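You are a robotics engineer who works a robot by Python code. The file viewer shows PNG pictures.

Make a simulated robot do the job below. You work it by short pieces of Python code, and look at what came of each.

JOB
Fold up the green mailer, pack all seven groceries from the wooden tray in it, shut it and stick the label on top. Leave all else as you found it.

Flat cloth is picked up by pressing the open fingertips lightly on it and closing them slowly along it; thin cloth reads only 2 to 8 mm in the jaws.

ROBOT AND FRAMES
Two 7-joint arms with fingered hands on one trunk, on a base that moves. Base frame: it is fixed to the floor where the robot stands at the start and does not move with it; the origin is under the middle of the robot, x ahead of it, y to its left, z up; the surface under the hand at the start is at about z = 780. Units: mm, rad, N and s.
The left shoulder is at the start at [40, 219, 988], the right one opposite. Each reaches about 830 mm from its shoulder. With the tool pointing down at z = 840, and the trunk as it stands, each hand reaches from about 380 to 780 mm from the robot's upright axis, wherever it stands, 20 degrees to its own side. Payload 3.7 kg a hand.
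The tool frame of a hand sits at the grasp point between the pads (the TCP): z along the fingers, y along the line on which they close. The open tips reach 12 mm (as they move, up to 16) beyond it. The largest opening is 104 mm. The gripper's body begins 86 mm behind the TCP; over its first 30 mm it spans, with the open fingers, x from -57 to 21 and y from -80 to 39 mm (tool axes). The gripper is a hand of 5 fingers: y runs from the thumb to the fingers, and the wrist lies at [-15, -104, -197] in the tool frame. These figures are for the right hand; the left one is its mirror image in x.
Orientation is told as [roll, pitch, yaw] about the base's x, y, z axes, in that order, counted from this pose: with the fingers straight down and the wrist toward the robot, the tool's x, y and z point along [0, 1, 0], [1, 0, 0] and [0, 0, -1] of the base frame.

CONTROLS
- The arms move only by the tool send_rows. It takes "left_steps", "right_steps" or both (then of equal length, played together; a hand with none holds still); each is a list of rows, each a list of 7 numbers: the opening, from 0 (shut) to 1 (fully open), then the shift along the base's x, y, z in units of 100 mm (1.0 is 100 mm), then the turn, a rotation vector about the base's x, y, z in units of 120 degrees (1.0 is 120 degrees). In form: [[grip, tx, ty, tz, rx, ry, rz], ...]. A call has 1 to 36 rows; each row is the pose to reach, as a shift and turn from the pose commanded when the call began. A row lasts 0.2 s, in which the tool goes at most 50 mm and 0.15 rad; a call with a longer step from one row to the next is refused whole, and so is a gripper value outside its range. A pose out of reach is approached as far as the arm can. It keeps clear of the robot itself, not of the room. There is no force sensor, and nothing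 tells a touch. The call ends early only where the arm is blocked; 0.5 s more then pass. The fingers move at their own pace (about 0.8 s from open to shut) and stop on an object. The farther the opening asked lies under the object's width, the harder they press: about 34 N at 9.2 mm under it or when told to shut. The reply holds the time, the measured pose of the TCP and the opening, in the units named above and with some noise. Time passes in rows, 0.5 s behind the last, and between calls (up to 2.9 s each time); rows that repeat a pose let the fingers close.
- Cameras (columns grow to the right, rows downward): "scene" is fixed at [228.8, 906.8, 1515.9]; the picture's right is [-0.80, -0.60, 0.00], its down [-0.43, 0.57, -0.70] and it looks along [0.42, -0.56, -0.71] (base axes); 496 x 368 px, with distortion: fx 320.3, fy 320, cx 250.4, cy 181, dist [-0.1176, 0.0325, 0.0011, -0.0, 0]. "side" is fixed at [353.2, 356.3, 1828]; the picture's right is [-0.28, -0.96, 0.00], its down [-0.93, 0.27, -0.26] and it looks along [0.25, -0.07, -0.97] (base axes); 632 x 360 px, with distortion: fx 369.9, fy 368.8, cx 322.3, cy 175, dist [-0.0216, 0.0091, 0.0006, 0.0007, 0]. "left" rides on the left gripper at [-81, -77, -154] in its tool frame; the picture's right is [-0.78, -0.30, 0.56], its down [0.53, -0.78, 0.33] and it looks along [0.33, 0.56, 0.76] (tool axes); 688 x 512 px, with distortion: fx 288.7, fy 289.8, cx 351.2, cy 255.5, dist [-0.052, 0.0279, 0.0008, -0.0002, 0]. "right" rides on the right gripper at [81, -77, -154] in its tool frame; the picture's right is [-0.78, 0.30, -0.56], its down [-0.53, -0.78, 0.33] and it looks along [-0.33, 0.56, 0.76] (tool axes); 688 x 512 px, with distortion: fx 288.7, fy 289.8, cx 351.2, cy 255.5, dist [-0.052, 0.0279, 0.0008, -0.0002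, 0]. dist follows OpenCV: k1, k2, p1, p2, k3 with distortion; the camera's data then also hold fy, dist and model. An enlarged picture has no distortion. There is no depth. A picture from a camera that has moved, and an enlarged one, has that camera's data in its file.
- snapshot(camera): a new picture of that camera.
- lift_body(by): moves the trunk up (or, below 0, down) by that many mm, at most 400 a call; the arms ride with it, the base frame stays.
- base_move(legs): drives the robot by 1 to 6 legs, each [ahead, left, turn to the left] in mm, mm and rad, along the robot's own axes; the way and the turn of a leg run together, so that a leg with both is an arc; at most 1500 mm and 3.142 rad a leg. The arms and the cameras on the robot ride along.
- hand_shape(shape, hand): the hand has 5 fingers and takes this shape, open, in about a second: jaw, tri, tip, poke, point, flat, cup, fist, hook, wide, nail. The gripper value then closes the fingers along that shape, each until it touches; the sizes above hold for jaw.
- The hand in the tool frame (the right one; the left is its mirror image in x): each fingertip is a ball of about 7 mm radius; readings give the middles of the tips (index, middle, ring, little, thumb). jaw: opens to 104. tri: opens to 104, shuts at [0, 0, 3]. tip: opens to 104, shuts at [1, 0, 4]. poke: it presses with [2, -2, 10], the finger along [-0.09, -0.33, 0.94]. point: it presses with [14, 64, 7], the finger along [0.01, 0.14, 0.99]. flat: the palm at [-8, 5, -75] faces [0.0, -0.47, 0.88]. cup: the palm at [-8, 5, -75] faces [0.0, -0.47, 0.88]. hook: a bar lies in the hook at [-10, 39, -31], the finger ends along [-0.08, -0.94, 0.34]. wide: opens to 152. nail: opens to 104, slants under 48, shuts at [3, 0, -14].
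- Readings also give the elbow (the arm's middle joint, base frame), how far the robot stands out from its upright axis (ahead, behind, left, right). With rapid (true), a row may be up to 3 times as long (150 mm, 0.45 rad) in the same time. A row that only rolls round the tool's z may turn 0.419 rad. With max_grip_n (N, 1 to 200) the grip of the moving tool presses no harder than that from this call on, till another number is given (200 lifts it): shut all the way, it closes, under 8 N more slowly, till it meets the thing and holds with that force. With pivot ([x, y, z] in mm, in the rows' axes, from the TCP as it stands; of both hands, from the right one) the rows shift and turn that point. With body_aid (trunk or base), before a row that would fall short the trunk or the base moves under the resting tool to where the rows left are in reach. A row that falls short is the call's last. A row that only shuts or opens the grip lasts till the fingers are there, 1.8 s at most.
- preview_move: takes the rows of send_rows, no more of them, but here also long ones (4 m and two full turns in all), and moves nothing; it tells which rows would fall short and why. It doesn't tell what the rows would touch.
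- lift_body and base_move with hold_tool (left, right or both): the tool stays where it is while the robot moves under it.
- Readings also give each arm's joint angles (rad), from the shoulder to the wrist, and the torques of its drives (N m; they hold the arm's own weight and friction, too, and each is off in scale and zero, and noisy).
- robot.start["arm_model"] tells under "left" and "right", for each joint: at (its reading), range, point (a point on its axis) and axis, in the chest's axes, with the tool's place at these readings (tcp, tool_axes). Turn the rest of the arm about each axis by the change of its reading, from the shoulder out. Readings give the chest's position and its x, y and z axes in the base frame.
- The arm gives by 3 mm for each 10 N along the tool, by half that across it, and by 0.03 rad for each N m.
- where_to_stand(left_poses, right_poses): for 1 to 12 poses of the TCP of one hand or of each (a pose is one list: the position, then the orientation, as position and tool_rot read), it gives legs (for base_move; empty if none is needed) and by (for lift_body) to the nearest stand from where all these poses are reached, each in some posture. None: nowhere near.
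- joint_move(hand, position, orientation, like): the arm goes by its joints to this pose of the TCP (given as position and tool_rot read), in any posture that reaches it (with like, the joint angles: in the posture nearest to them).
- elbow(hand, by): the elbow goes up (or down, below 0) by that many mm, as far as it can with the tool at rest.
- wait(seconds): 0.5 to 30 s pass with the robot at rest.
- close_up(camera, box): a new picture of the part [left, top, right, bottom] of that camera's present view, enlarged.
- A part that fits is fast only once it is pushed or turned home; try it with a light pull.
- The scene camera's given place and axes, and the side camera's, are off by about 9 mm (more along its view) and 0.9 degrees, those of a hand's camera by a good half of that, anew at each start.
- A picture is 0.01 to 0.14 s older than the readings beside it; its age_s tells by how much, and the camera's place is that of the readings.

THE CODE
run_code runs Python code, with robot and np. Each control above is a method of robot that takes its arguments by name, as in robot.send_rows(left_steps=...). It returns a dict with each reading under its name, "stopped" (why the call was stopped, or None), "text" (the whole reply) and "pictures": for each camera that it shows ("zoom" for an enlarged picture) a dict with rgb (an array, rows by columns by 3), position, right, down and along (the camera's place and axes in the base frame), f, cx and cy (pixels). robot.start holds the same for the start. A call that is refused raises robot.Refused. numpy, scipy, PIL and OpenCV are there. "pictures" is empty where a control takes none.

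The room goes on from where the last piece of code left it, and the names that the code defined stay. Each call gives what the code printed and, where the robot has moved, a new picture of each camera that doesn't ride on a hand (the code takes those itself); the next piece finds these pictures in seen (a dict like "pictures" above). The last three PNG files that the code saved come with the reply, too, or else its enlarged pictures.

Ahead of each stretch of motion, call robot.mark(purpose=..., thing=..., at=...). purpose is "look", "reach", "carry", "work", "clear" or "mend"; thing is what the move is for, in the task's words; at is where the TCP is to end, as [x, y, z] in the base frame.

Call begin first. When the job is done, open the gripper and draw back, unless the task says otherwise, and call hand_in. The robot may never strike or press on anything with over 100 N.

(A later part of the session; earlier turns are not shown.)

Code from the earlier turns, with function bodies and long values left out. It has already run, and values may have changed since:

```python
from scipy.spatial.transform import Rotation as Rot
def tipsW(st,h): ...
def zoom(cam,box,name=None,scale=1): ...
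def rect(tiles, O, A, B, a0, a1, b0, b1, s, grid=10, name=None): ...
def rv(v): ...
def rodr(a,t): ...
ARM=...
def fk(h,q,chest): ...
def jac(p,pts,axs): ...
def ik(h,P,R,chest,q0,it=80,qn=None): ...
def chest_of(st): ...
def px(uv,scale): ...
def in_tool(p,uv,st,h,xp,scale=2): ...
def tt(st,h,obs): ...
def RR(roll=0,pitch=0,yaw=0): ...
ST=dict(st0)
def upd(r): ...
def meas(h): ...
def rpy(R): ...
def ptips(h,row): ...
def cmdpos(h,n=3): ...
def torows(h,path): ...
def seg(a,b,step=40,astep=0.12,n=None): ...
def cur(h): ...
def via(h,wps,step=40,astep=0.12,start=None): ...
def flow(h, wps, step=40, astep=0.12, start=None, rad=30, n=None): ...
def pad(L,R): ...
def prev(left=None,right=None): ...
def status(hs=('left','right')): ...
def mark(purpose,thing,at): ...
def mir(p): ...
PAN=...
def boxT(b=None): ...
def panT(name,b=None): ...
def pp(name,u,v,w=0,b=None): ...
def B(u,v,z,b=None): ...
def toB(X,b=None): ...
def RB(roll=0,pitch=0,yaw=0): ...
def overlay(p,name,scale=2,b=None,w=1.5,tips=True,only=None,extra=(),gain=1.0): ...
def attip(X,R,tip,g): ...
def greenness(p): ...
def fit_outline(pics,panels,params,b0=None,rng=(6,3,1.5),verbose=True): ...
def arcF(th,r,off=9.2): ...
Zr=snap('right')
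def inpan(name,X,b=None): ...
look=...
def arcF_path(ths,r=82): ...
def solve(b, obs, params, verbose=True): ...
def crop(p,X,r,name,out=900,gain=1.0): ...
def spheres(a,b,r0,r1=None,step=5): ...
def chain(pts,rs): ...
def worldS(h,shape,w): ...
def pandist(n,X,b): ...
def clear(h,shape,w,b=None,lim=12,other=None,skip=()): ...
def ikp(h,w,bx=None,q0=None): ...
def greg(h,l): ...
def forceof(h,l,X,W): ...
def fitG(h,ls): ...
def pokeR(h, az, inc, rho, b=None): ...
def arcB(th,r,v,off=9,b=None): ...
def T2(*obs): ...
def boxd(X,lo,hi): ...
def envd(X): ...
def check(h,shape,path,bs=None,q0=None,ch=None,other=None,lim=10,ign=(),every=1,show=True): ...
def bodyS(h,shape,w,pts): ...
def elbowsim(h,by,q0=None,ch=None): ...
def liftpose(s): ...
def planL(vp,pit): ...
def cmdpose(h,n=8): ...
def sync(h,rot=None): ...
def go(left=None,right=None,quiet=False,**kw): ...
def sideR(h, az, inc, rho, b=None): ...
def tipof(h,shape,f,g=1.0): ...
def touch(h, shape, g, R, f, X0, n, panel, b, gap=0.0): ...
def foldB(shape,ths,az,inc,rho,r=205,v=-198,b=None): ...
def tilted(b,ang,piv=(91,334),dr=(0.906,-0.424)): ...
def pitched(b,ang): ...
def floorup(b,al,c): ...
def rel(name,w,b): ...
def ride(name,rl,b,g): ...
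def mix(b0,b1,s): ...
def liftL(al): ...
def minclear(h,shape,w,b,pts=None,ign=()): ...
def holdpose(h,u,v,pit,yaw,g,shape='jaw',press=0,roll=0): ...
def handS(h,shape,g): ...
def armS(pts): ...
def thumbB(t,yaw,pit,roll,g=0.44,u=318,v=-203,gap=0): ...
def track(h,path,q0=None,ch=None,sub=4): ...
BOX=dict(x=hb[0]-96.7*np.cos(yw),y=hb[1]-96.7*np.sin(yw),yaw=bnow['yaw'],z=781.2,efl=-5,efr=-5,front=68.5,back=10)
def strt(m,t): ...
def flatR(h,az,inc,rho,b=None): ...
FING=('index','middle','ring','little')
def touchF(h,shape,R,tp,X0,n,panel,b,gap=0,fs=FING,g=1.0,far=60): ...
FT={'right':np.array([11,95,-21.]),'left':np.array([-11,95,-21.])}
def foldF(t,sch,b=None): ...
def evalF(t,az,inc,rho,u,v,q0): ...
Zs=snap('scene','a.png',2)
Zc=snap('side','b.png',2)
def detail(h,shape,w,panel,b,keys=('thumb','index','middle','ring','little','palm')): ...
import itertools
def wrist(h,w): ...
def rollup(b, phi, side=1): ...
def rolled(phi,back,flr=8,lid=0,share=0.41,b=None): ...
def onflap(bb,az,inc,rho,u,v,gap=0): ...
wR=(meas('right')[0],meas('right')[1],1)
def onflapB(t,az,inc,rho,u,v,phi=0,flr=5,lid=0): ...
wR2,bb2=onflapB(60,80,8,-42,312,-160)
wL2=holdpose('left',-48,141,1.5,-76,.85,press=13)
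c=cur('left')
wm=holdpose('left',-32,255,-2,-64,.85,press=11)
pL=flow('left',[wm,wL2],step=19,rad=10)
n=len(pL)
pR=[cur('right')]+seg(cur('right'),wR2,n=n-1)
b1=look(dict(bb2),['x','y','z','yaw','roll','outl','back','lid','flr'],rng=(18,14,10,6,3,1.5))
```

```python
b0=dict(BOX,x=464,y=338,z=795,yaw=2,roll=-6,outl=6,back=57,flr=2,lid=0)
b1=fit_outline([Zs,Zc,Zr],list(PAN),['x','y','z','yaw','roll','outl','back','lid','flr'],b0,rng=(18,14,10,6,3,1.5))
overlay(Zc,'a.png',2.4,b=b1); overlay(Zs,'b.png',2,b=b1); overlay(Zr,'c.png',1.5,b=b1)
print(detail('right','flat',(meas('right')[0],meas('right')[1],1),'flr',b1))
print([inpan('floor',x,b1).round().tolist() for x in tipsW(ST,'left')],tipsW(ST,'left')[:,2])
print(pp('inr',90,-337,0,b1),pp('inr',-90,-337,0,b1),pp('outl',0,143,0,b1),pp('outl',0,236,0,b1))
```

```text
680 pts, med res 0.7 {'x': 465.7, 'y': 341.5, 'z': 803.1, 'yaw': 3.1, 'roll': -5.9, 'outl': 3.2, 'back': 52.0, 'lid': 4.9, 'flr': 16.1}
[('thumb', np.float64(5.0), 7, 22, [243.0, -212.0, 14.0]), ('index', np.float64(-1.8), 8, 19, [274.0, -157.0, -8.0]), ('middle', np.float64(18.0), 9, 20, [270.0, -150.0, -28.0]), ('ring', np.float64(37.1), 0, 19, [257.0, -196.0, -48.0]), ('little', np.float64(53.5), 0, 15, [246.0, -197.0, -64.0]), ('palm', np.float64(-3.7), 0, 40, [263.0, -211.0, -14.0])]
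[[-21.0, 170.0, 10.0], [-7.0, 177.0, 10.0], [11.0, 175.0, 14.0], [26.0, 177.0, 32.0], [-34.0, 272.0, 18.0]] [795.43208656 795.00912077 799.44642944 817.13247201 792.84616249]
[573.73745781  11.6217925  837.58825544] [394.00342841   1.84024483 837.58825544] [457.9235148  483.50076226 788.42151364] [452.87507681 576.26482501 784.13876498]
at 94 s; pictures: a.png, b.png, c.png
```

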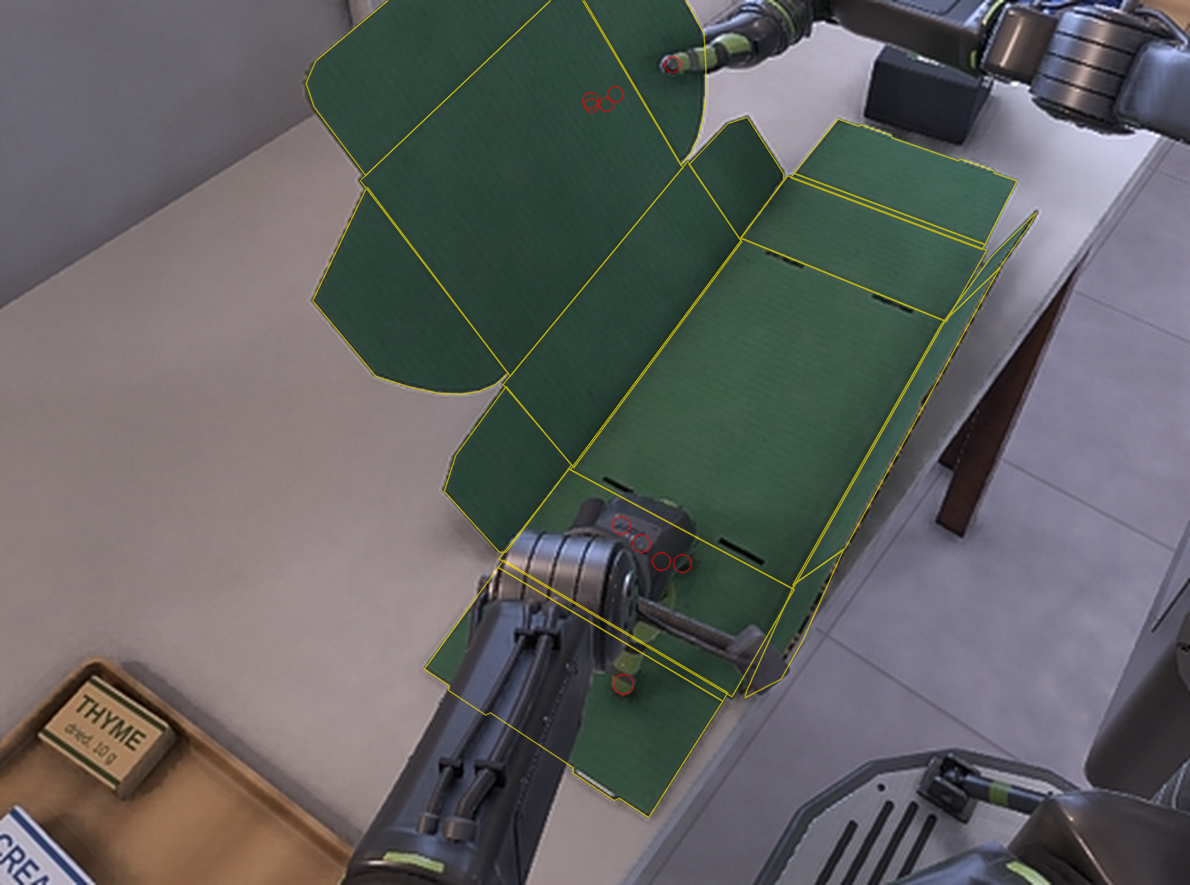

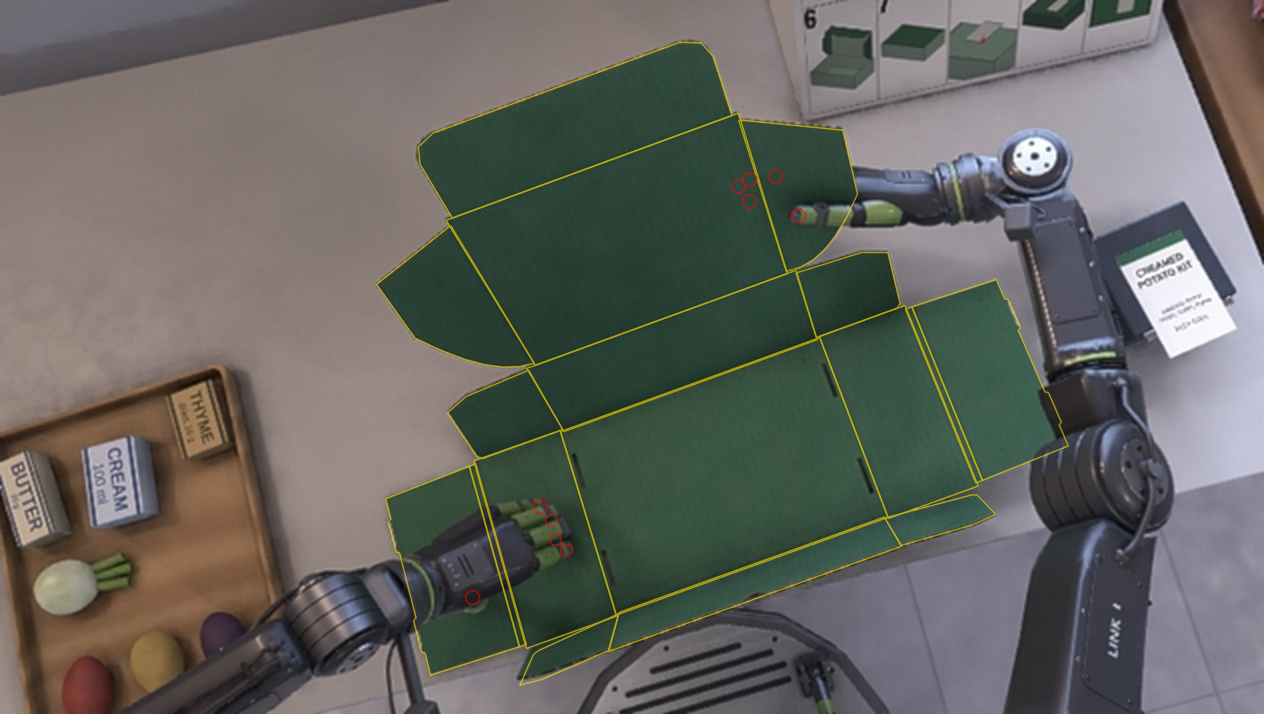

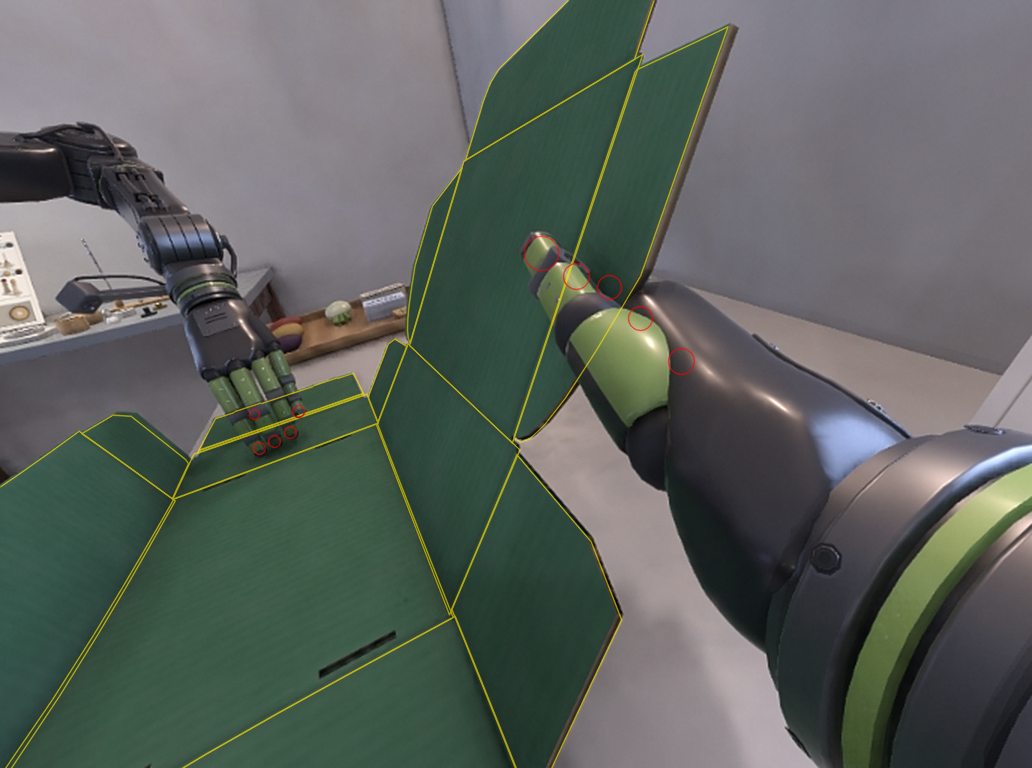

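```python
BOX.update(x=465.6,y=340.7,yaw=2.8,back=52)
def rolled2(phi,back,flr=0,lid=0): return rolled(phi,back,flr,lid,share=0)
sc=dict(t=[53,56,62,80,100,115,132],phi=[5,5,4,1,0,0,0],flr=[11,7,6,6,6,6,6],lid=[4,5,6,7,7,7,7],az=[78,80,84,92,96,99,103],inc=[8,8,8,10,13,16,22],rho=[-42,-43,-46,-58,-62,-55,-35],u=[290,296,298,298,298,297,296],v=[-140,-155,-163,-167,-168,-168,-168])
def poseS(t,sc=sc):
    f=lambda k:np.interp(t,sc['t'],sc[k]); bb=rolled2(f('phi'),t,f('flr'),f('lid')); return onflap(bb,f('az'),f('inc'),f('rho'),f('u'),f('v')),bb
th2=[53,55,58,62,67,73,79,85,91,97,103,109,115,121,127,132]
PS=[poseS(t) for t in th2]; pR=[p[0] for p in PS]; bs=[p[1] for p in PS]
print([round(np.linalg.norm(a[0]-b[0])) for a,b in zip([cur('right')]+pR[:-1],pR)],[round(Rot.from_matrix(a[1]@b[1].T).magnitude(),2) for a,b in zip([cur('right')]+pR[:-1],pR)])
for i in (0,1,3,6,9,12,15): print(th2[i],(pR[i][0]-cur('right')[0]).round(),detail('right','flat',pR[i],'flr',bs[i],('thumb','index','middle','palm')))
wLm=(meas('left')[0],meas('left')[1],.85)
trR=check('right','flat',pR,bs,lim=15)
ax=tipsW(ST,'left')[0]-tipsW(ST,'left')[4]; ax[2]=0; ax/=np.linalg.norm(ax); piv=tipsW(ST,'left')[0]
def turn(w,ax,deg,piv):
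    Rr=rodr(ax,np.radians(deg)); return (piv+Rr@(w[0]-piv),Rr@w[1],w[2])
for lean in (0,-12,-20,-28):
    w=turn(wLm,ax,lean,piv); tr=track('left',seg(wLm,w,n=4)); q=tr[-1][0]; rg=ARM['left']['rg']
    print(lean,'wrist',toB(wrist('left',w)).round(),np.minimum(q-rg[:,0],rg[:,1]-q).min().round(2),[(t,minclear('left','jaw',w,dict(BOX,back=t,lid=7),tr[-1][2],[(f,p) for f in list(FING)+['thumb'] for p in('floor','outl','table','spl','inl')])) for t in (115,125,132)])
```

```text
[30, 14, 13, 15, 14, 17, 16, 18, 18, 18, 21, 22, 22, 24, 21, 15] [0.04, 0.03, 0.04, 0.06, 0.08, 0.09, 0.09, 0.04, 0.04, 0.04, 0.03, 0.05, 0.05, 0.12, 0.12, 0.1]
53 [  7. -29.  -2.] [('thumb', np.float64(7.4), 13, 22, [268.0, -216.0, 18.0]), ('index', np.float64(-0.4), 2, 19, [281.0, -215.0, -10.0]), ('middle', np.float64(19.6), 1, 20, [278.0, -219.0, -30.0]), ('palm', np.float64(8.4), 0, 40, [276.0, -237.0, -14.0])]
55 [  6. -40.   7.] [('thumb', np.float64(9.9), 14, 22, [277.0, -221.0, 20.0]), ('index', np.float64(-0.3), 4, 19, [288.0, -214.0, -10.0]), ('middle', np.float64(19.5), 3, 20, [284.0, -219.0, -30.0]), ('palm', np.float64(17.1), 0, 40, [282.0, -247.0, -12.0])]
62 [ -9. -60.  18.] [('thumb', np.float64(11.8), 19, 22, [297.0, -217.0, 21.0]), ('index', np.float64(-0.3), 6, 19, [297.0, -217.0, -10.0]), ('middle', np.float64(19.3), 6, 20, [291.0, -217.0, -29.0]), ('palm', np.float64(30.1), 0, 40, [293.0, -261.0, -12.0])]
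79 [-49. -84.  17.] [('thumb', np.float64(9.6), 20, 22, [309.0, -220.0, 19.0]), ('index', np.float64(-0.5), 18, 19, [298.0, -167.0, -8.0]), ('middle', np.float64(17.3), 19, 20, [287.0, -157.0, -26.0]), ('palm', np.float64(35.2), 0, 40, [305.0, -264.0, -20.0])]
97 [-101.  -97.   12.] [('thumb', np.float64(1.3), 21, 22, [319.0, -217.0, 10.0]), ('index', np.float64(-0.0), 18, 19, [298.0, -168.0, -8.0]), ('middle', np.float64(13.9), 19, 20, [283.0, -158.0, -22.0]), ('palm', np.float64(39.1), 0, 40, [309.0, -262.0, -31.0])]
115 [-163. -106.   -2.] [('thumb', np.float64(-6.1), 21, 22, [328.0, -215.0, -3.0]), ('index', np.float64(-0.5), 18, 19, [297.0, -168.0, -8.0]), ('middle', np.float64(5.5), 19, 20, [277.0, -159.0, -14.0]), ('palm', np.float64(42.7), 0, 40, [306.0, -260.0, -40.0])]
132 [-223. -115.   -8.] [('thumb', np.float64(24.9), 21, 22, [333.0, -207.0, -34.0]), ('index', np.float64(7.0), 18, 19, [296.0, -168.0, -16.0]), ('middle', np.float64(-0.0), 19, 20, [275.0, -164.0, -8.0]), ('palm', np.float64(53.9), 10, 40, [288.0, -258.0, -57.0])]
right 16 rows; maxerr 51.6 margin [1.5  0.95 0.76 0.24 0.   0.06 1.6 ] elbow z min 1024 end q [ 1.47  1.24 -1.8   1.29  2.65 -1.72 -1.01] 
    [((-7.3, 11), ('thumb', 'flr')), ((-0.5, 10), ('index', 'flr')), ((-0.2, 14), ('middle', 'flr')), ((1.0, 15), ('ring', 'flr')), ((3.5, 15), ('little', 'flr')), ((7.0, 0), ('index', 'lid')), ((8.4, 0), ('palm', 'flr'))]
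0 wrist [-35. 333. 991.] 0.37 [(115, (13.3, 'palm', 'fll')), (125, (-0.3, 'palm', 'fll')), (132, (-10.0, 'palm', 'fll'))]
-12 wrist [  5. 338. 985.] 0.52 [(115, (11.5, 'little', 'ebl')), (125, (0.2, 'little', 'ebl')), (132, (-10.9, 'palm', 'fll'))]
-20 wrist [ 31. 341. 977.] 0.64 [(115, (0.3, 'palm', 'ebl')), (125, (-8.9, 'little', 'ebl')), (132, (-8.8, 'little', 'ebl'))]
-28 wrist [ 55. 345. 964.] 0.62 [(115, (-9.3, 'palm', 'ebl')), (125, (-10.9, 'palm', 'ebl')), (132, (-8.8, 'little', 'ebl'))]
at 94 s; pictures: none, as the robot has not moved
```

```python
rgR=ARM['right']['rg']
def margin(h,q): rg=ARM[h]['rg']; return float(np.minimum(q-rg[:,0],rg[:,1]-q).min())
w_prev=cur('right'); q_prev=np.array(ST['right_joint angles']); par=(80,8,-42); best_s=[]
for t,phi,flr,lid,u,v in((55,5,8,5,295,-150),(62,4,6,6,298,-163),(75,2,6,7,298,-167),(90,0,6,7,298,-168),(105,0,6,7,298,-168),(119,0,6,7,297,-168),(132,0,6,7,296,-168)):
    bb=rolled2(phi,t,flr,lid); res=[]
    for da,di,dr in itertools.product((-3,0,4),(-5,0,5),(-15,-8,0)):
        p=(par[0]+da,par[1]+di,par[2]+dr); w=onflap(bb,*p,u,v); tr=track('right',[w],q_prev,sub=3); q,e,pts=tr[0]
        mc=minclear('right','flat',w,bb,pts,[(f,'flr') for f in FING]+[(f,'lid') for f in FING])
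        dd=detail('right','flat',w,'flr',bb,('index',))[0]
        res.append((min(mc[0],8)+min(margin('right',q),0.3)*40-e*3-0.02*(abs(da)+abs(di))+0.03*(dd[4][1]+216),p,mc,round(margin('right',q),2),dd[4],q))
    res.sort(key=lambda r:-r[0]); r=res[0]; par=r[1]; q_prev=r[5]; best_s.append((t,phi,flr,lid,u,v,*par)); print(t,r[1:5],q_prev.round(2))
for lean in (8,14,20,26):
    w=turn(wLm,ax,lean,piv); tr=track('left',seg(wLm,w,n=4)); q=tr[-1][0]
    print(lean,'wrist',toB(wrist('left',w)).round(),q.round(2),[(t,minclear('left','jaw',w,dict(BOX,back=t,lid=7),tr[-1][2],[(f,p) for f in list(FING)+['thumb'] for p in('floor','outl','table','spl','inl')])) for t in (115,125,132)])
```

```text
55 ((77, 13, -42), (9.2, 'thumb', 'flr'), 0.05, [292.0, -219.0, -9.0]) [ 1.34  0.49 -0.97  0.09  2.26 -1.85 -0.98]
62 ((81, 18, -42), (10.1, 'thumb', 'flr'), 0.07, [305.0, -216.0, -10.0]) [ 1.4   0.52 -1.03  0.1   2.2  -1.93 -0.98]
75 ((85, 18, -57), (12.0, 'thumb', 'flr'), 0.0, [308.0, -214.0, -10.0]) [ 1.45  0.56 -1.77  0.1   2.86 -1.96 -1.31]
90 ((89, 23, -72), (9.0, 'thumb', 'flr'), 0.0, [298.0, -168.0, -8.0]) [ 1.47  0.57 -1.89  0.1   2.86 -1.96 -1.63]
105 ((89, 18, -87), (5.5, 'thumb', 'flr'), 0.0, [298.0, -168.0, -8.0]) [ 1.38  0.6  -1.79  0.1   2.86 -1.96 -1.91]
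119 ((93, 18, -102), (0.7, 'thumb', 'flr'), 0.0, [297.0, -168.0, -8.0]) [ 1.33  0.6  -1.79  0.1   2.86 -1.96 -2.25]
132 ((97, 18, -117), (-0.3, 'thumb', 'flr'), 0.0, [296.0, -168.0, -8.0]) [ 1.27  0.59 -1.79  0.1   2.86 -1.96 -2.59]
8 wrist [-62. 329. 990.] [ 1.53  1.03 -1.99  2.24  1.1  -0.54  0.  ] [(115, (16.2, 'palm', 'fll')), (125, (-4.1, 'palm', 'fll')), (132, (-12.8, 'palm', 'fll'))]
14 wrist [-82. 326. 987.] [ 1.46  1.05 -1.95  2.31  0.84 -0.58  0.13] [(115, (21.7, 'palm', 'fll')), (125, (-4.0, 'palm', 'fll')), (132, (-10.7, 'palm', 'fll'))]
20 wrist [-102.  324.  982.] [ 1.37  1.07 -1.9   2.36  0.61 -0.64  0.23] [(115, (28.9, 'palm', 'fll')), (125, (1.4, 'palm', 'fll')), (132, (-16.0, 'palm', 'fll'))]
26 wrist [-121.  321.  975.] [ 1.29  1.08 -1.87  2.41  0.39 -0.7   0.31] [(115, (37.4, 'palm', 'fll')), (125, (8.6, 'palm', 'fll')), (132, (-11.8, 'palm', 'fll'))]
at 94 s; pictures: none, as the robot has not moved
```

```python
c=cur('left'); wL3=(c[0]+[3,48,0],rodr(np.array([1.,0,0]),np.radians(1.0))@c[1],.85)
print(toB(worldS('left','jaw',wL3)['thumb'][-1,:3]),toB(worldS('left','jaw',wL3)['index'][-1,:3]))
mark('mend','green mailer: draw it back to the left',wL3[0])
go(left=flow('left',[wL3],n=5))
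bA=dict(b1,y=b1['y']+25)
b1=look(bA,['x','y','z','yaw','roll','outl','back','lid','flr'],rng=(22,18,14,10,6,3,1.5)); overlay(Zr,'c.png',1.5,b=b1)
print(detail('right','flat',(meas('right')[0],meas('right')[1],1),'flr',b1)); print([inpan('floor',x,b1).round().tolist() for x in tipsW(ST,'left')],tipsW(ST,'left')[:,2])
```

```text
[-35.6230034  318.06782034 782.10869735] [-23.9774639  216.99876401 776.69415568]
left meas [429.2 598.4 795.6] meas-cmd [ 3.4 -8.1 13.6] rot err [-0.055 -0.015 -0.005] w 54.3 q [ 1.58  1.1  -2.01  2.12  1.64 -0.58 -0.49] elbow [269.6, 938.6, 1102.7]
732 pts, med res 0.77 {'x': 465.2, 'y': 341.3, 'z': 802.7, 'yaw': 3.0, 'roll': -5.9, 'outl': 3.2, 'back': 51.6, 'lid': 4.8, 'flr': 17.0}
[('thumb', np.float64(4.7), 7, 22, [244.0, -213.0, 14.0]), ('index', np.float64(-3.8), 14, 19, [279.0, -132.0, -5.0]), ('middle', np.float64(16.0), 13, 20, [274.0, -133.0, -26.0]), ('ring', np.float64(35.9), 13, 19, [267.0, -133.0, -45.0]), ('little', np.float64(53.4), 0, 15, [248.0, -196.0, -64.0]), ('palm', np.float64(-3.7), 0, 40, [265.0, -211.0, -14.0])]
[[-21.0, 209.0, 10.0], [-5.0, 211.0, 12.0], [13.0, 211.0, 15.0], [28.0, 213.0, 33.0], [-27.0, 275.0, 18.0]] [791.34675001 793.15554258 796.19039403 813.77355463 792.4485456 ]
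at 96 s; pictures: scene, side, a.png, b.png, c.png
```

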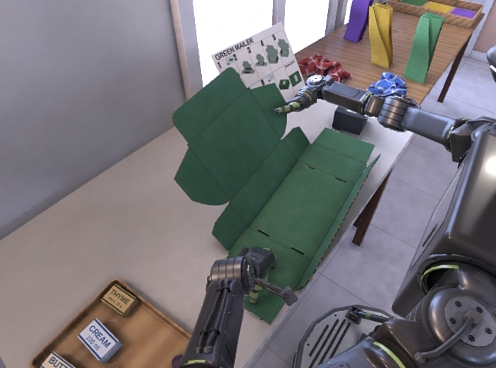

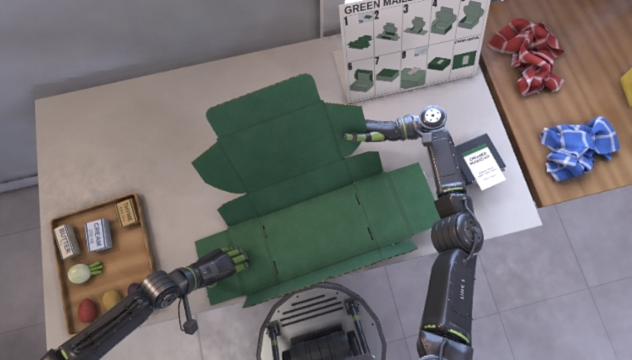

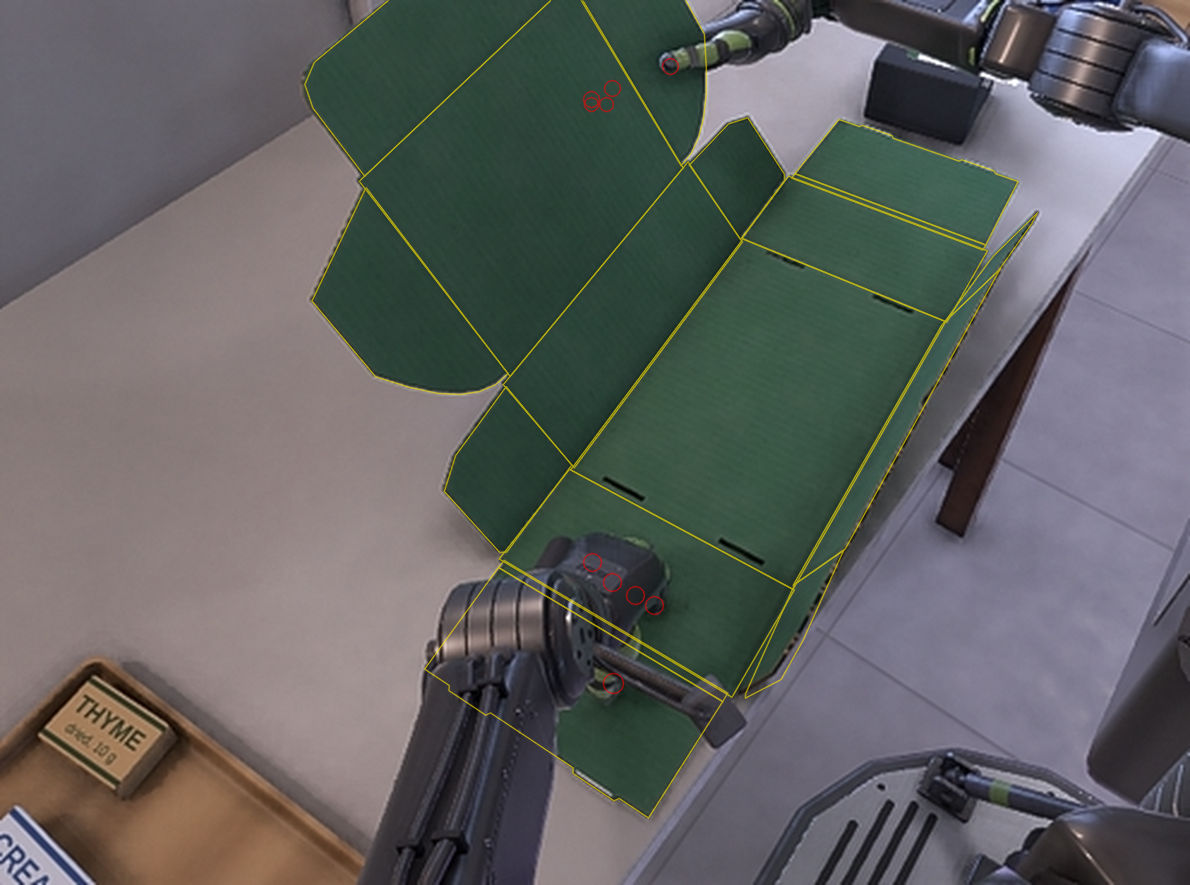

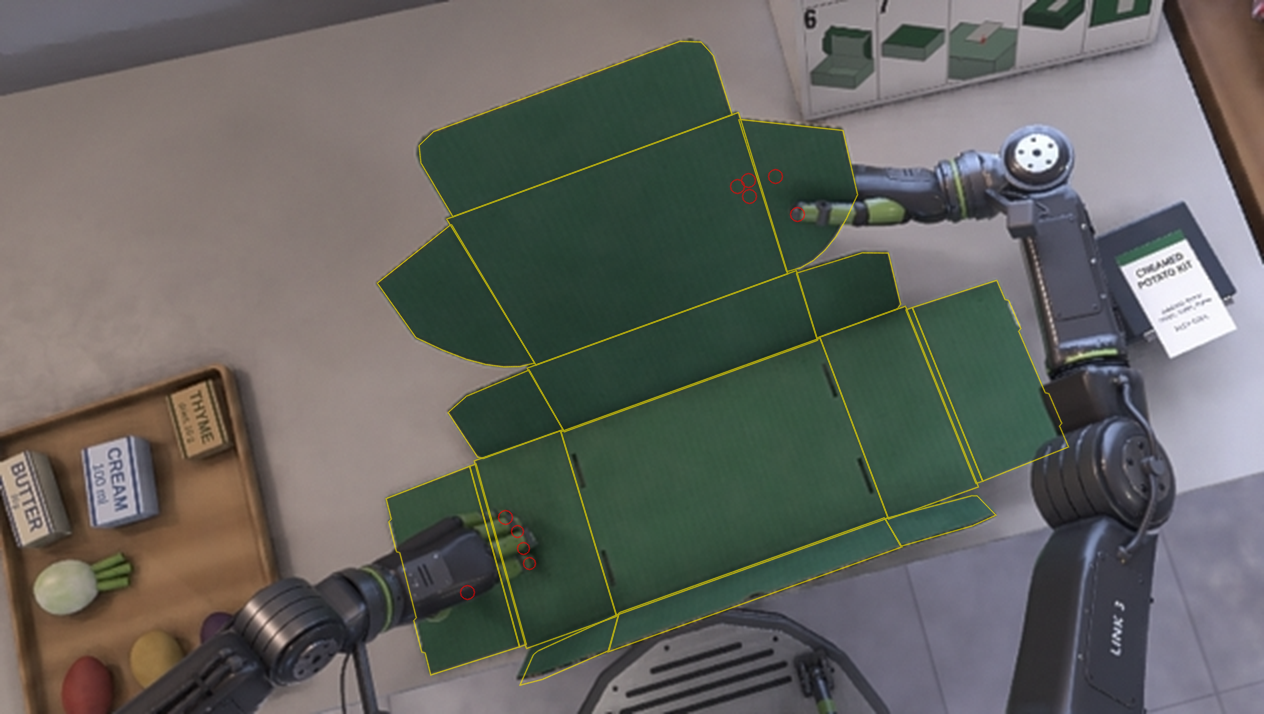

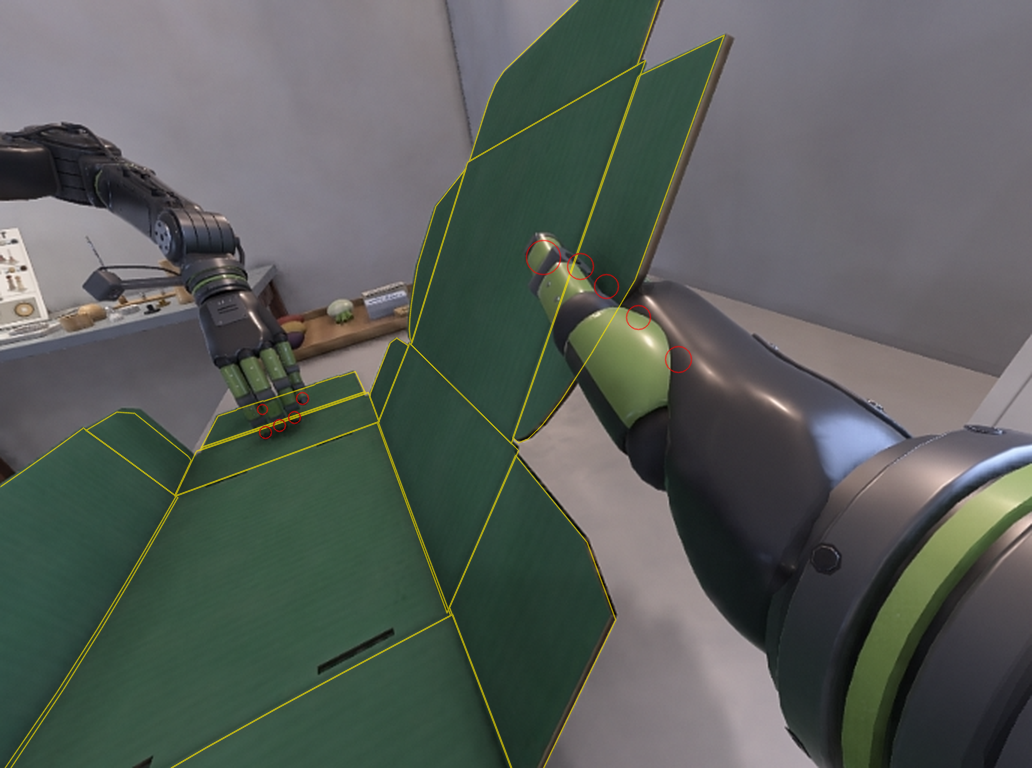

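```python
BOX.update(x=465.2,y=340.6,yaw=3.0)
def onlid(bb,az,inc,rho,u,v):
    # back of the fingers against lid or flap, whichever comes first
    R=flatR('right',az,inc,rho); S=handS('right','flat',1.0); V=np.vstack([S[f] for f in FING]); X0=pp('lid',u,v,0,bb); n=-panT('lid',bb)[1][:,2]
    for s in np.arange(60,-25,-0.5):
        w=attip(X0+n*s,R,FT['right'],1.0); X=w[0]+V[:,:3]@R.T
        if min((pandist(p,X,bb)-V[:,3]).min() for p in('lid','flr'))<=0: break
    return w
print(inpan('lid',tipsW(ST,'right')[0],b1),ST['right_joint angles'])
q_prev=np.array(ST['right_joint angles']); par=(76,8,-42); best_s=[]
for t,phi,flr,lid,u,v in((57,5,13,5,283,-127),(64,4,11,6,288,-137),(75,2,9,7,293,-148),(88,0,8,7,296,-157),(102,0,7,7,297,-160),(116,0,7,7,296,-160),(130,0,7,7,295,-160)):
    bb=rolled2(phi,t,flr,lid); res=[]
    for da,di,dr in itertools.product((-3,0,3,6),(-4,0,4),(-14,-7,0)):
        p=(par[0]+da,par[1]+di,par[2]+dr); w=onlid(bb,*p,u,v); tr=track('right',[w],q_prev,sub=3); q,e,pts=tr[0]
        mc=minclear('right','flat',w,bb,pts,[(f,'flr') for f in FING]+[(f,'lid') for f in FING])
        dd=detail('right','flat',w,'flr',bb,('index',))[0]
        res.append((min(mc[0],7)+min(margin('right',q),0.3)*40+min(q[3],0.55)*30-e*3-0.02*(abs(da)+abs(di))+0.03*(dd[4][1]+216),p,mc,round(margin('right',q),2),dd[4],q))
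    res.sort(key=lambda r:-r[0]); r=res[0]; par=r[1]; q_prev=r[5]; best_s.append((t,phi,flr,lid,u,v,*par)); print(t,r[1:5],q_prev.round(2))
```

```text
[ 285.63415843 -119.80895824   -9.42430079] [1.107, 0.632, -0.876, 0.595, 2.381, -1.6, -0.812]
57 ((76, 4, -49), (-0.2, 'palm', 'flr'), 0.38, [267.0, -209.0, -10.0]) [ 1.08  0.63 -0.84  0.55  2.4  -1.63 -0.98]
64 ((79, 8, -56), (4.8, 'palm', 'flr'), 0.33, [284.0, -215.0, -10.0]) [ 1.13  0.67 -0.86  0.59  2.35 -1.68 -1.06]
75 ((79, 8, -70), (7.9, 'thumb', 'flr'), 0.38, [295.0, -216.0, -10.0]) [ 1.04  0.8  -0.8   0.8   2.36 -1.63 -1.23]
88 ((85, 12, -84), (9.3, 'thumb', 'flr'), 0.3, [296.0, -156.0, -8.0]) [ 1.03  0.89 -0.78  0.89  2.32 -1.7  -1.46]
102 ((85, 12, -84), (8.9, 'thumb', 'flr'), 0.4, [297.0, -159.0, -8.0]) [ 0.85  1.05 -0.73  1.16  2.42 -1.61 -1.44]
116 ((82, 12, -84), (7.7, 'thumb', 'flr'), 0.31, [296.0, -159.0, -8.0]) [ 0.61  1.24 -0.68  1.4   2.55 -1.44 -1.51]
130 ((85, 8, -98), (5.0, 'thumb', 'flr'), 0.24, [295.0, -159.0, -8.0]) [ 0.45  1.25 -0.63  1.41  2.63 -1.44 -1.89]
at 96 s; pictures: none, as the robot has not moved
```

```python
sc=dict(t=[52,57,64,75,88,102,116,131],phi=[6,5,4,2,0,0,0,0],flr=[16,13,11,9,8,7,7,7],lid=[5,5,6,7,7,7,7,7],u=[285,286,289,293,296,297,296,295],v=[-121,-129,-139,-149,-157,-160,-160,-160],az=[76,76,78,80,84,85,85,86],inc=[8,6,7,8,11,12,12,10],rho=[-43,-49,-56,-68,-80,-85,-88,-96])
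def poseS(t,sc=sc):
    f=lambda k:np.interp(t,sc['t'],sc[k]); bb=rolled2(f('phi'),t,f('flr'),f('lid')); return onlid(bb,f('az'),f('inc'),f('rho'),f('u'),f('v')),bb
th2=[55,59,64,70,76,82,88,94,100,106,112,118,123,128,131]
PS=[poseS(t) for t in th2]; pR=[p[0] for p in PS]; bs=[p[1] for p in PS]
print([(a[0]-b[0]).round().tolist() for a,b in zip(pR[:4],[cur('right')]+pR[:3])],[round(Rot.from_matrix(a[1]@b[1].T).magnitude(),2) for a,b in zip([cur('right')]+pR[:-1],pR)])
wLm=(meas('left')[0],meas('left')[1],.85); qL=np.array(ST['left_joint angles']); ptsL=fk('left',qL,chest_of(ST))[2]
trR=check('right','flat',pR,bs,lim=15,other=dict(worldS('left','jaw',wLm),**armS(ptsL)))
print([(t,minclear('left','jaw',wLm,dict(BOX,back=t,lid=7),ptsL,[(f,p) for f in list(FING)+['thumb'] for p in('floor','outl','table','spl','inl')])) for t in (115,125,131)])
mark('work','green mailer: fold the back wall up',pR[7][0])
go(right=pR[:8])
b1=look(bs[7],['x','y','z','yaw','roll','back','lid','flr'],rng=(18,14,10,6,3,1.5)); overlay(Zr,'c.png',1.5,b=b1)
print(detail('right','flat',(meas('right')[0],meas('right')[1],1),'flr',b1)); status()
```

```text
[[2.0, -9.0, -6.0], [-4.0, -9.0, 2.0], [-7.0, -13.0, 6.0], [-10.0, -13.0, 3.0]] [0.08, 0.08, 0.09, 0.12, 0.12, 0.11, 0.11, 0.04, 0.04, 0.03, 0.02, 0.03, 0.05, 0.05, 0.03]
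right 15 rows; maxerr 0.0 margin [1.62 1.03 1.7  0.51 0.27 0.32 1.16] elbow z min 1001 end q [ 0.47  1.26 -0.64  1.42  2.59 -1.45 -1.84] 
    [((-1.7, 0), ('palm', 'flr')), ((-0.5, 4), ('index', 'flr')), ((1.9, 0), ('index', 'lid')), ((2.4, 14), ('thumb', 'flr')), ((14.2, 14), ('middle', 'flr'))]
[(115, (26.2, 'little', 'ebl')), (125, (14.2, 'little', 'ebl')), (131, (7.6, 'little', 'ebl'))]
right meas [545.2 121.3 907.9] meas-cmd [ 0.4  1.8 -0.4] rot err [-0.003 -0.    -0.006] w 0.0 q [ 0.94  0.97 -0.76  1.04  2.39 -1.64 -1.4 ] elbow [268.7, -31.3, 1006.7]
264 pts, med res 1.14 {'x': 443.4, 'y': 322.2, 'z': 792.3, 'yaw': -3.4, 'roll': -2.4, 'back': 92.8, 'lid': -2.1, 'flr': -8.3}
[('thumb', np.float64(5.1), 12, 22, [268.0, -218.0, 16.0]), ('index', np.float64(-0.9), 1, 19, [286.0, -218.0, -9.0]), ('middle', np.float64(19.4), 1, 20, [286.0, -218.0, -30.0]), ('ring', np.float64(39.1), 1, 19, [282.0, -223.0, -49.0]), ('little', np.float64(57.5), 0, 15, [275.0, -235.0, -65.0]), ('palm', np.float64(5.7), 0, 40, [287.0, -235.0, -12.0])]
left meas [425.6 599.1 793.1] meas-cmd [-0.2 -7.4 11.1] rot err [-0.052 -0.02  -0.016] w 92.9 q [ 1.58  1.11 -2.01  2.13  1.65 -0.59 -0.51] elbow [269.3, 936.7, 1101.0]
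right meas [545.2 121.3 907.9] meas-cmd [ 0.4  1.8 -0.4] rot err [-0.003 -0.    -0.006] w 0.0 q [ 0.94  0.97 -0.76  1.04  2.39 -1.64 -1.4 ] elbow [268.7, -31.3, 1006.7]
at 98 s; pictures: scene, side, a.png, b.png, c.png
```

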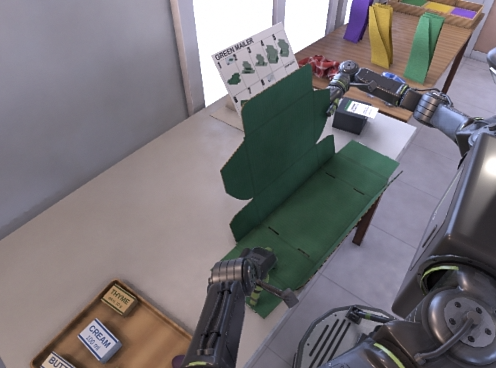

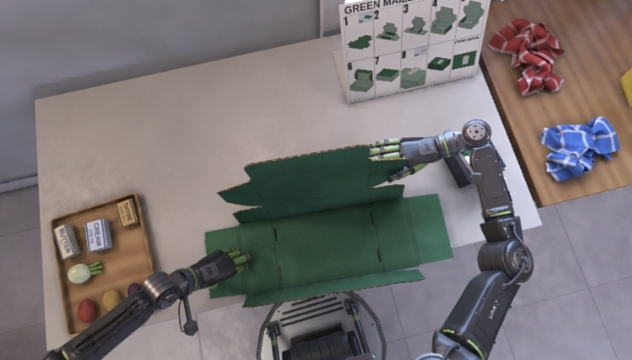

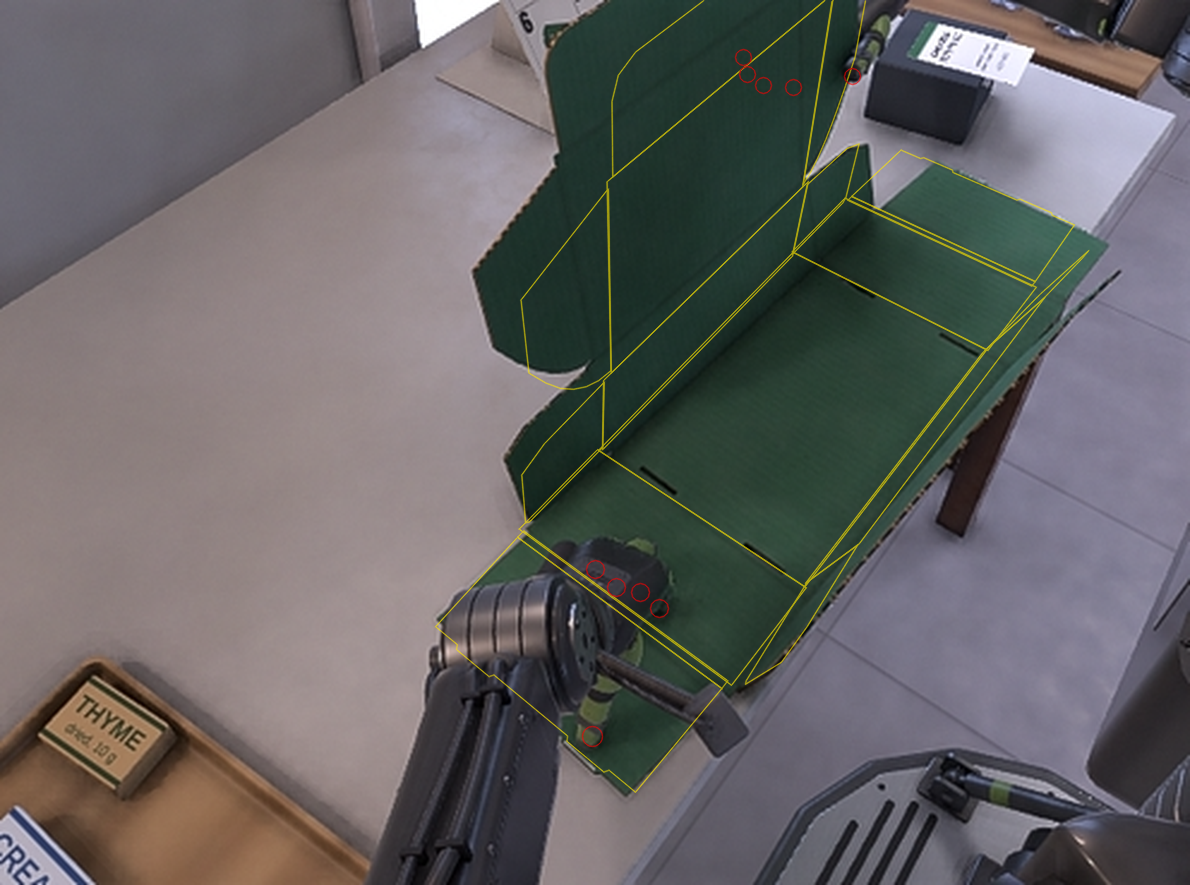

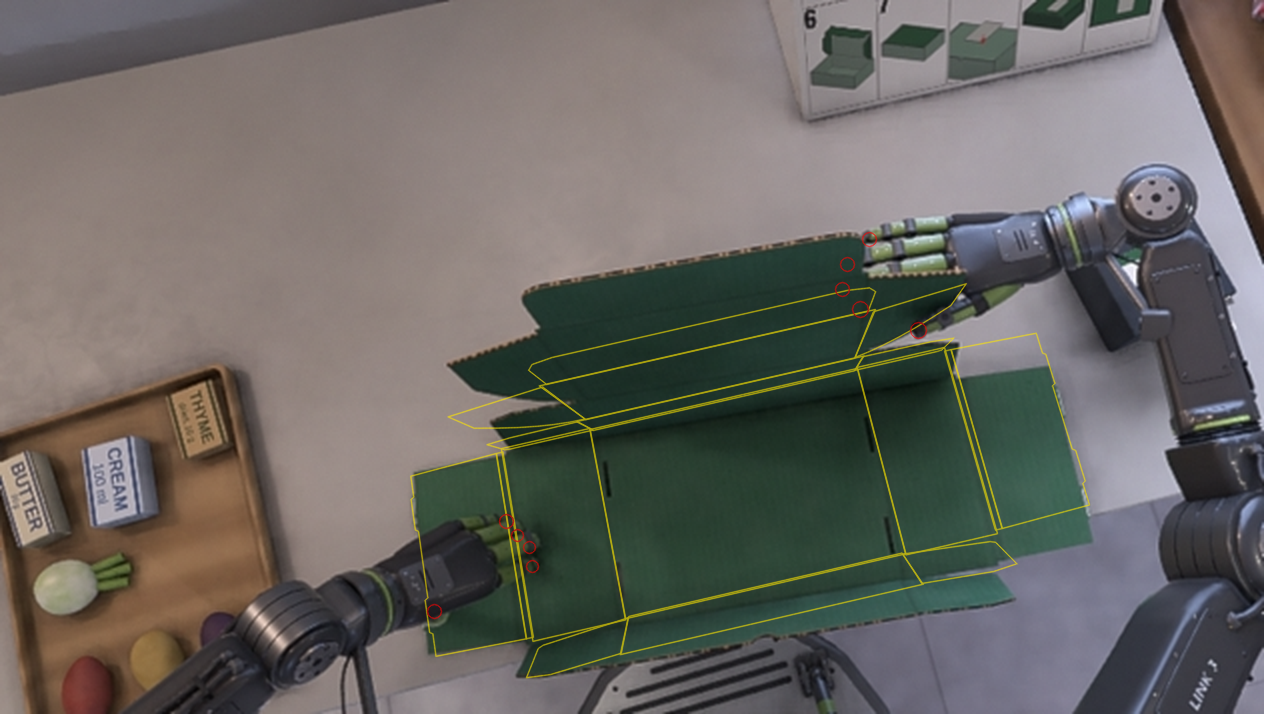

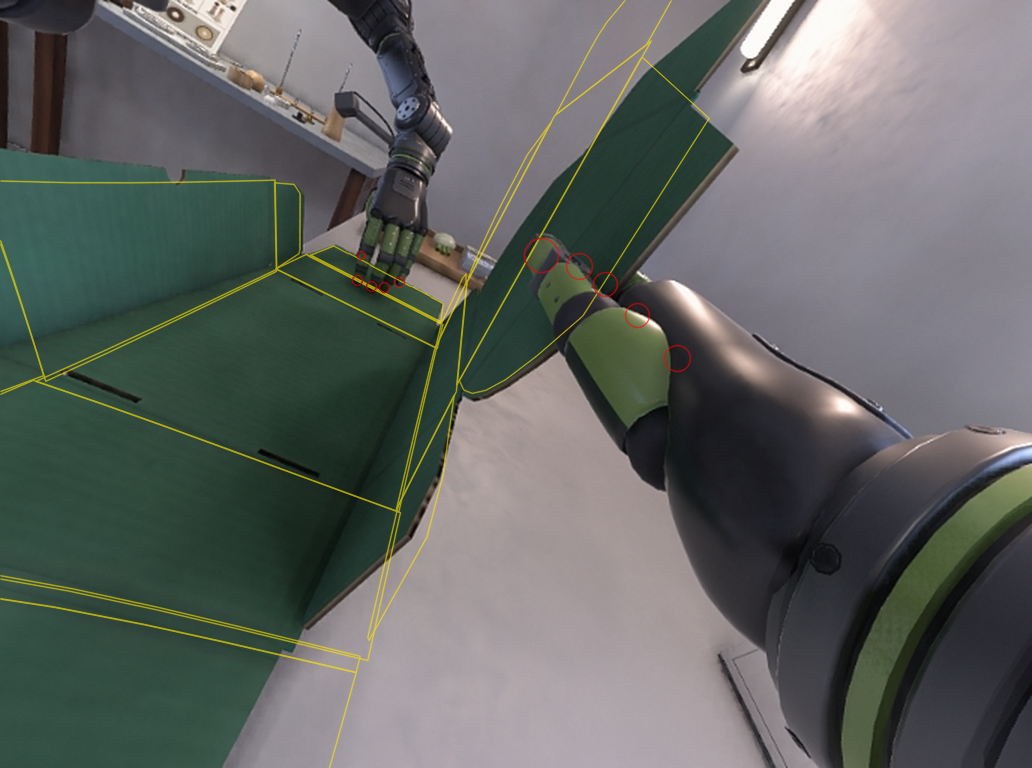

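```python
b0=dict(BOX,x=432,y=320,z=783,yaw=-7,roll=-0.5,outl=0.5,back=75,flr=10,lid=5)
b1=fit_outline([Zs,Zc,Zr],list(PAN),['x','y','z','yaw','roll','back','lid','flr','front'],b0,rng=(18,14,10,6,3,1.5))
overlay(Zc,'a.png',2.4,b=b1); overlay(Zs,'b.png',2,b=b1); overlay(Zr,'c.png',1.5,b=b1)
print(detail('right','flat',(meas('right')[0],meas('right')[1],1),'flr',b1))
print([inpan('floor',x,b1).round().tolist() for x in tipsW(ST,'left')],tipsW(ST,'left')[:,2])
print(pp('inr',90,-337,0,b1),pp('inr',-90,-337,0,b1),pp('floor',-97,-143,0,b1),pp('floor',-97,143,0,b1))
```

```text
706 pts, med res 0.74 {'x': 426.6, 'y': 325.7, 'z': 791.9, 'yaw': -6.8, 'roll': -2.7, 'back': 75.1, 'lid': 8.3, 'flr': -1.7, 'front': 71.7}
[('thumb', np.float64(3.5), 11, 22, [268.0, -221.0, 14.0]), ('index', np.float64(-3.3), 1, 19, [291.0, -211.0, -7.0]), ('middle', np.float64(16.7), 0, 20, [294.0, -214.0, -27.0]), ('ring', np.float64(36.7), 0, 19, [293.0, -215.0, -47.0]), ('little', np.float64(55.7), 0, 15, [287.0, -218.0, -66.0]), ('palm', np.float64(0.3), 0, 40, [292.0, -228.0, -12.0])]
[[-22.0, 221.0, 7.0], [-4.0, 221.0, 9.0], [10.0, 231.0, 13.0], [24.0, 237.0, 28.0], [-51.0, 321.0, 12.0]] [789.04545439 790.51886009 793.75879582 809.22457539 789.25607659]
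[476.09252884 -19.18584794 807.62135707] [297.35881011   2.12747628 807.62135707] [313.3540478  195.38162426 798.56670846] [347.18164633 479.06015412 785.21810278]
at 98 s; pictures: a.png, b.png, c.png
```

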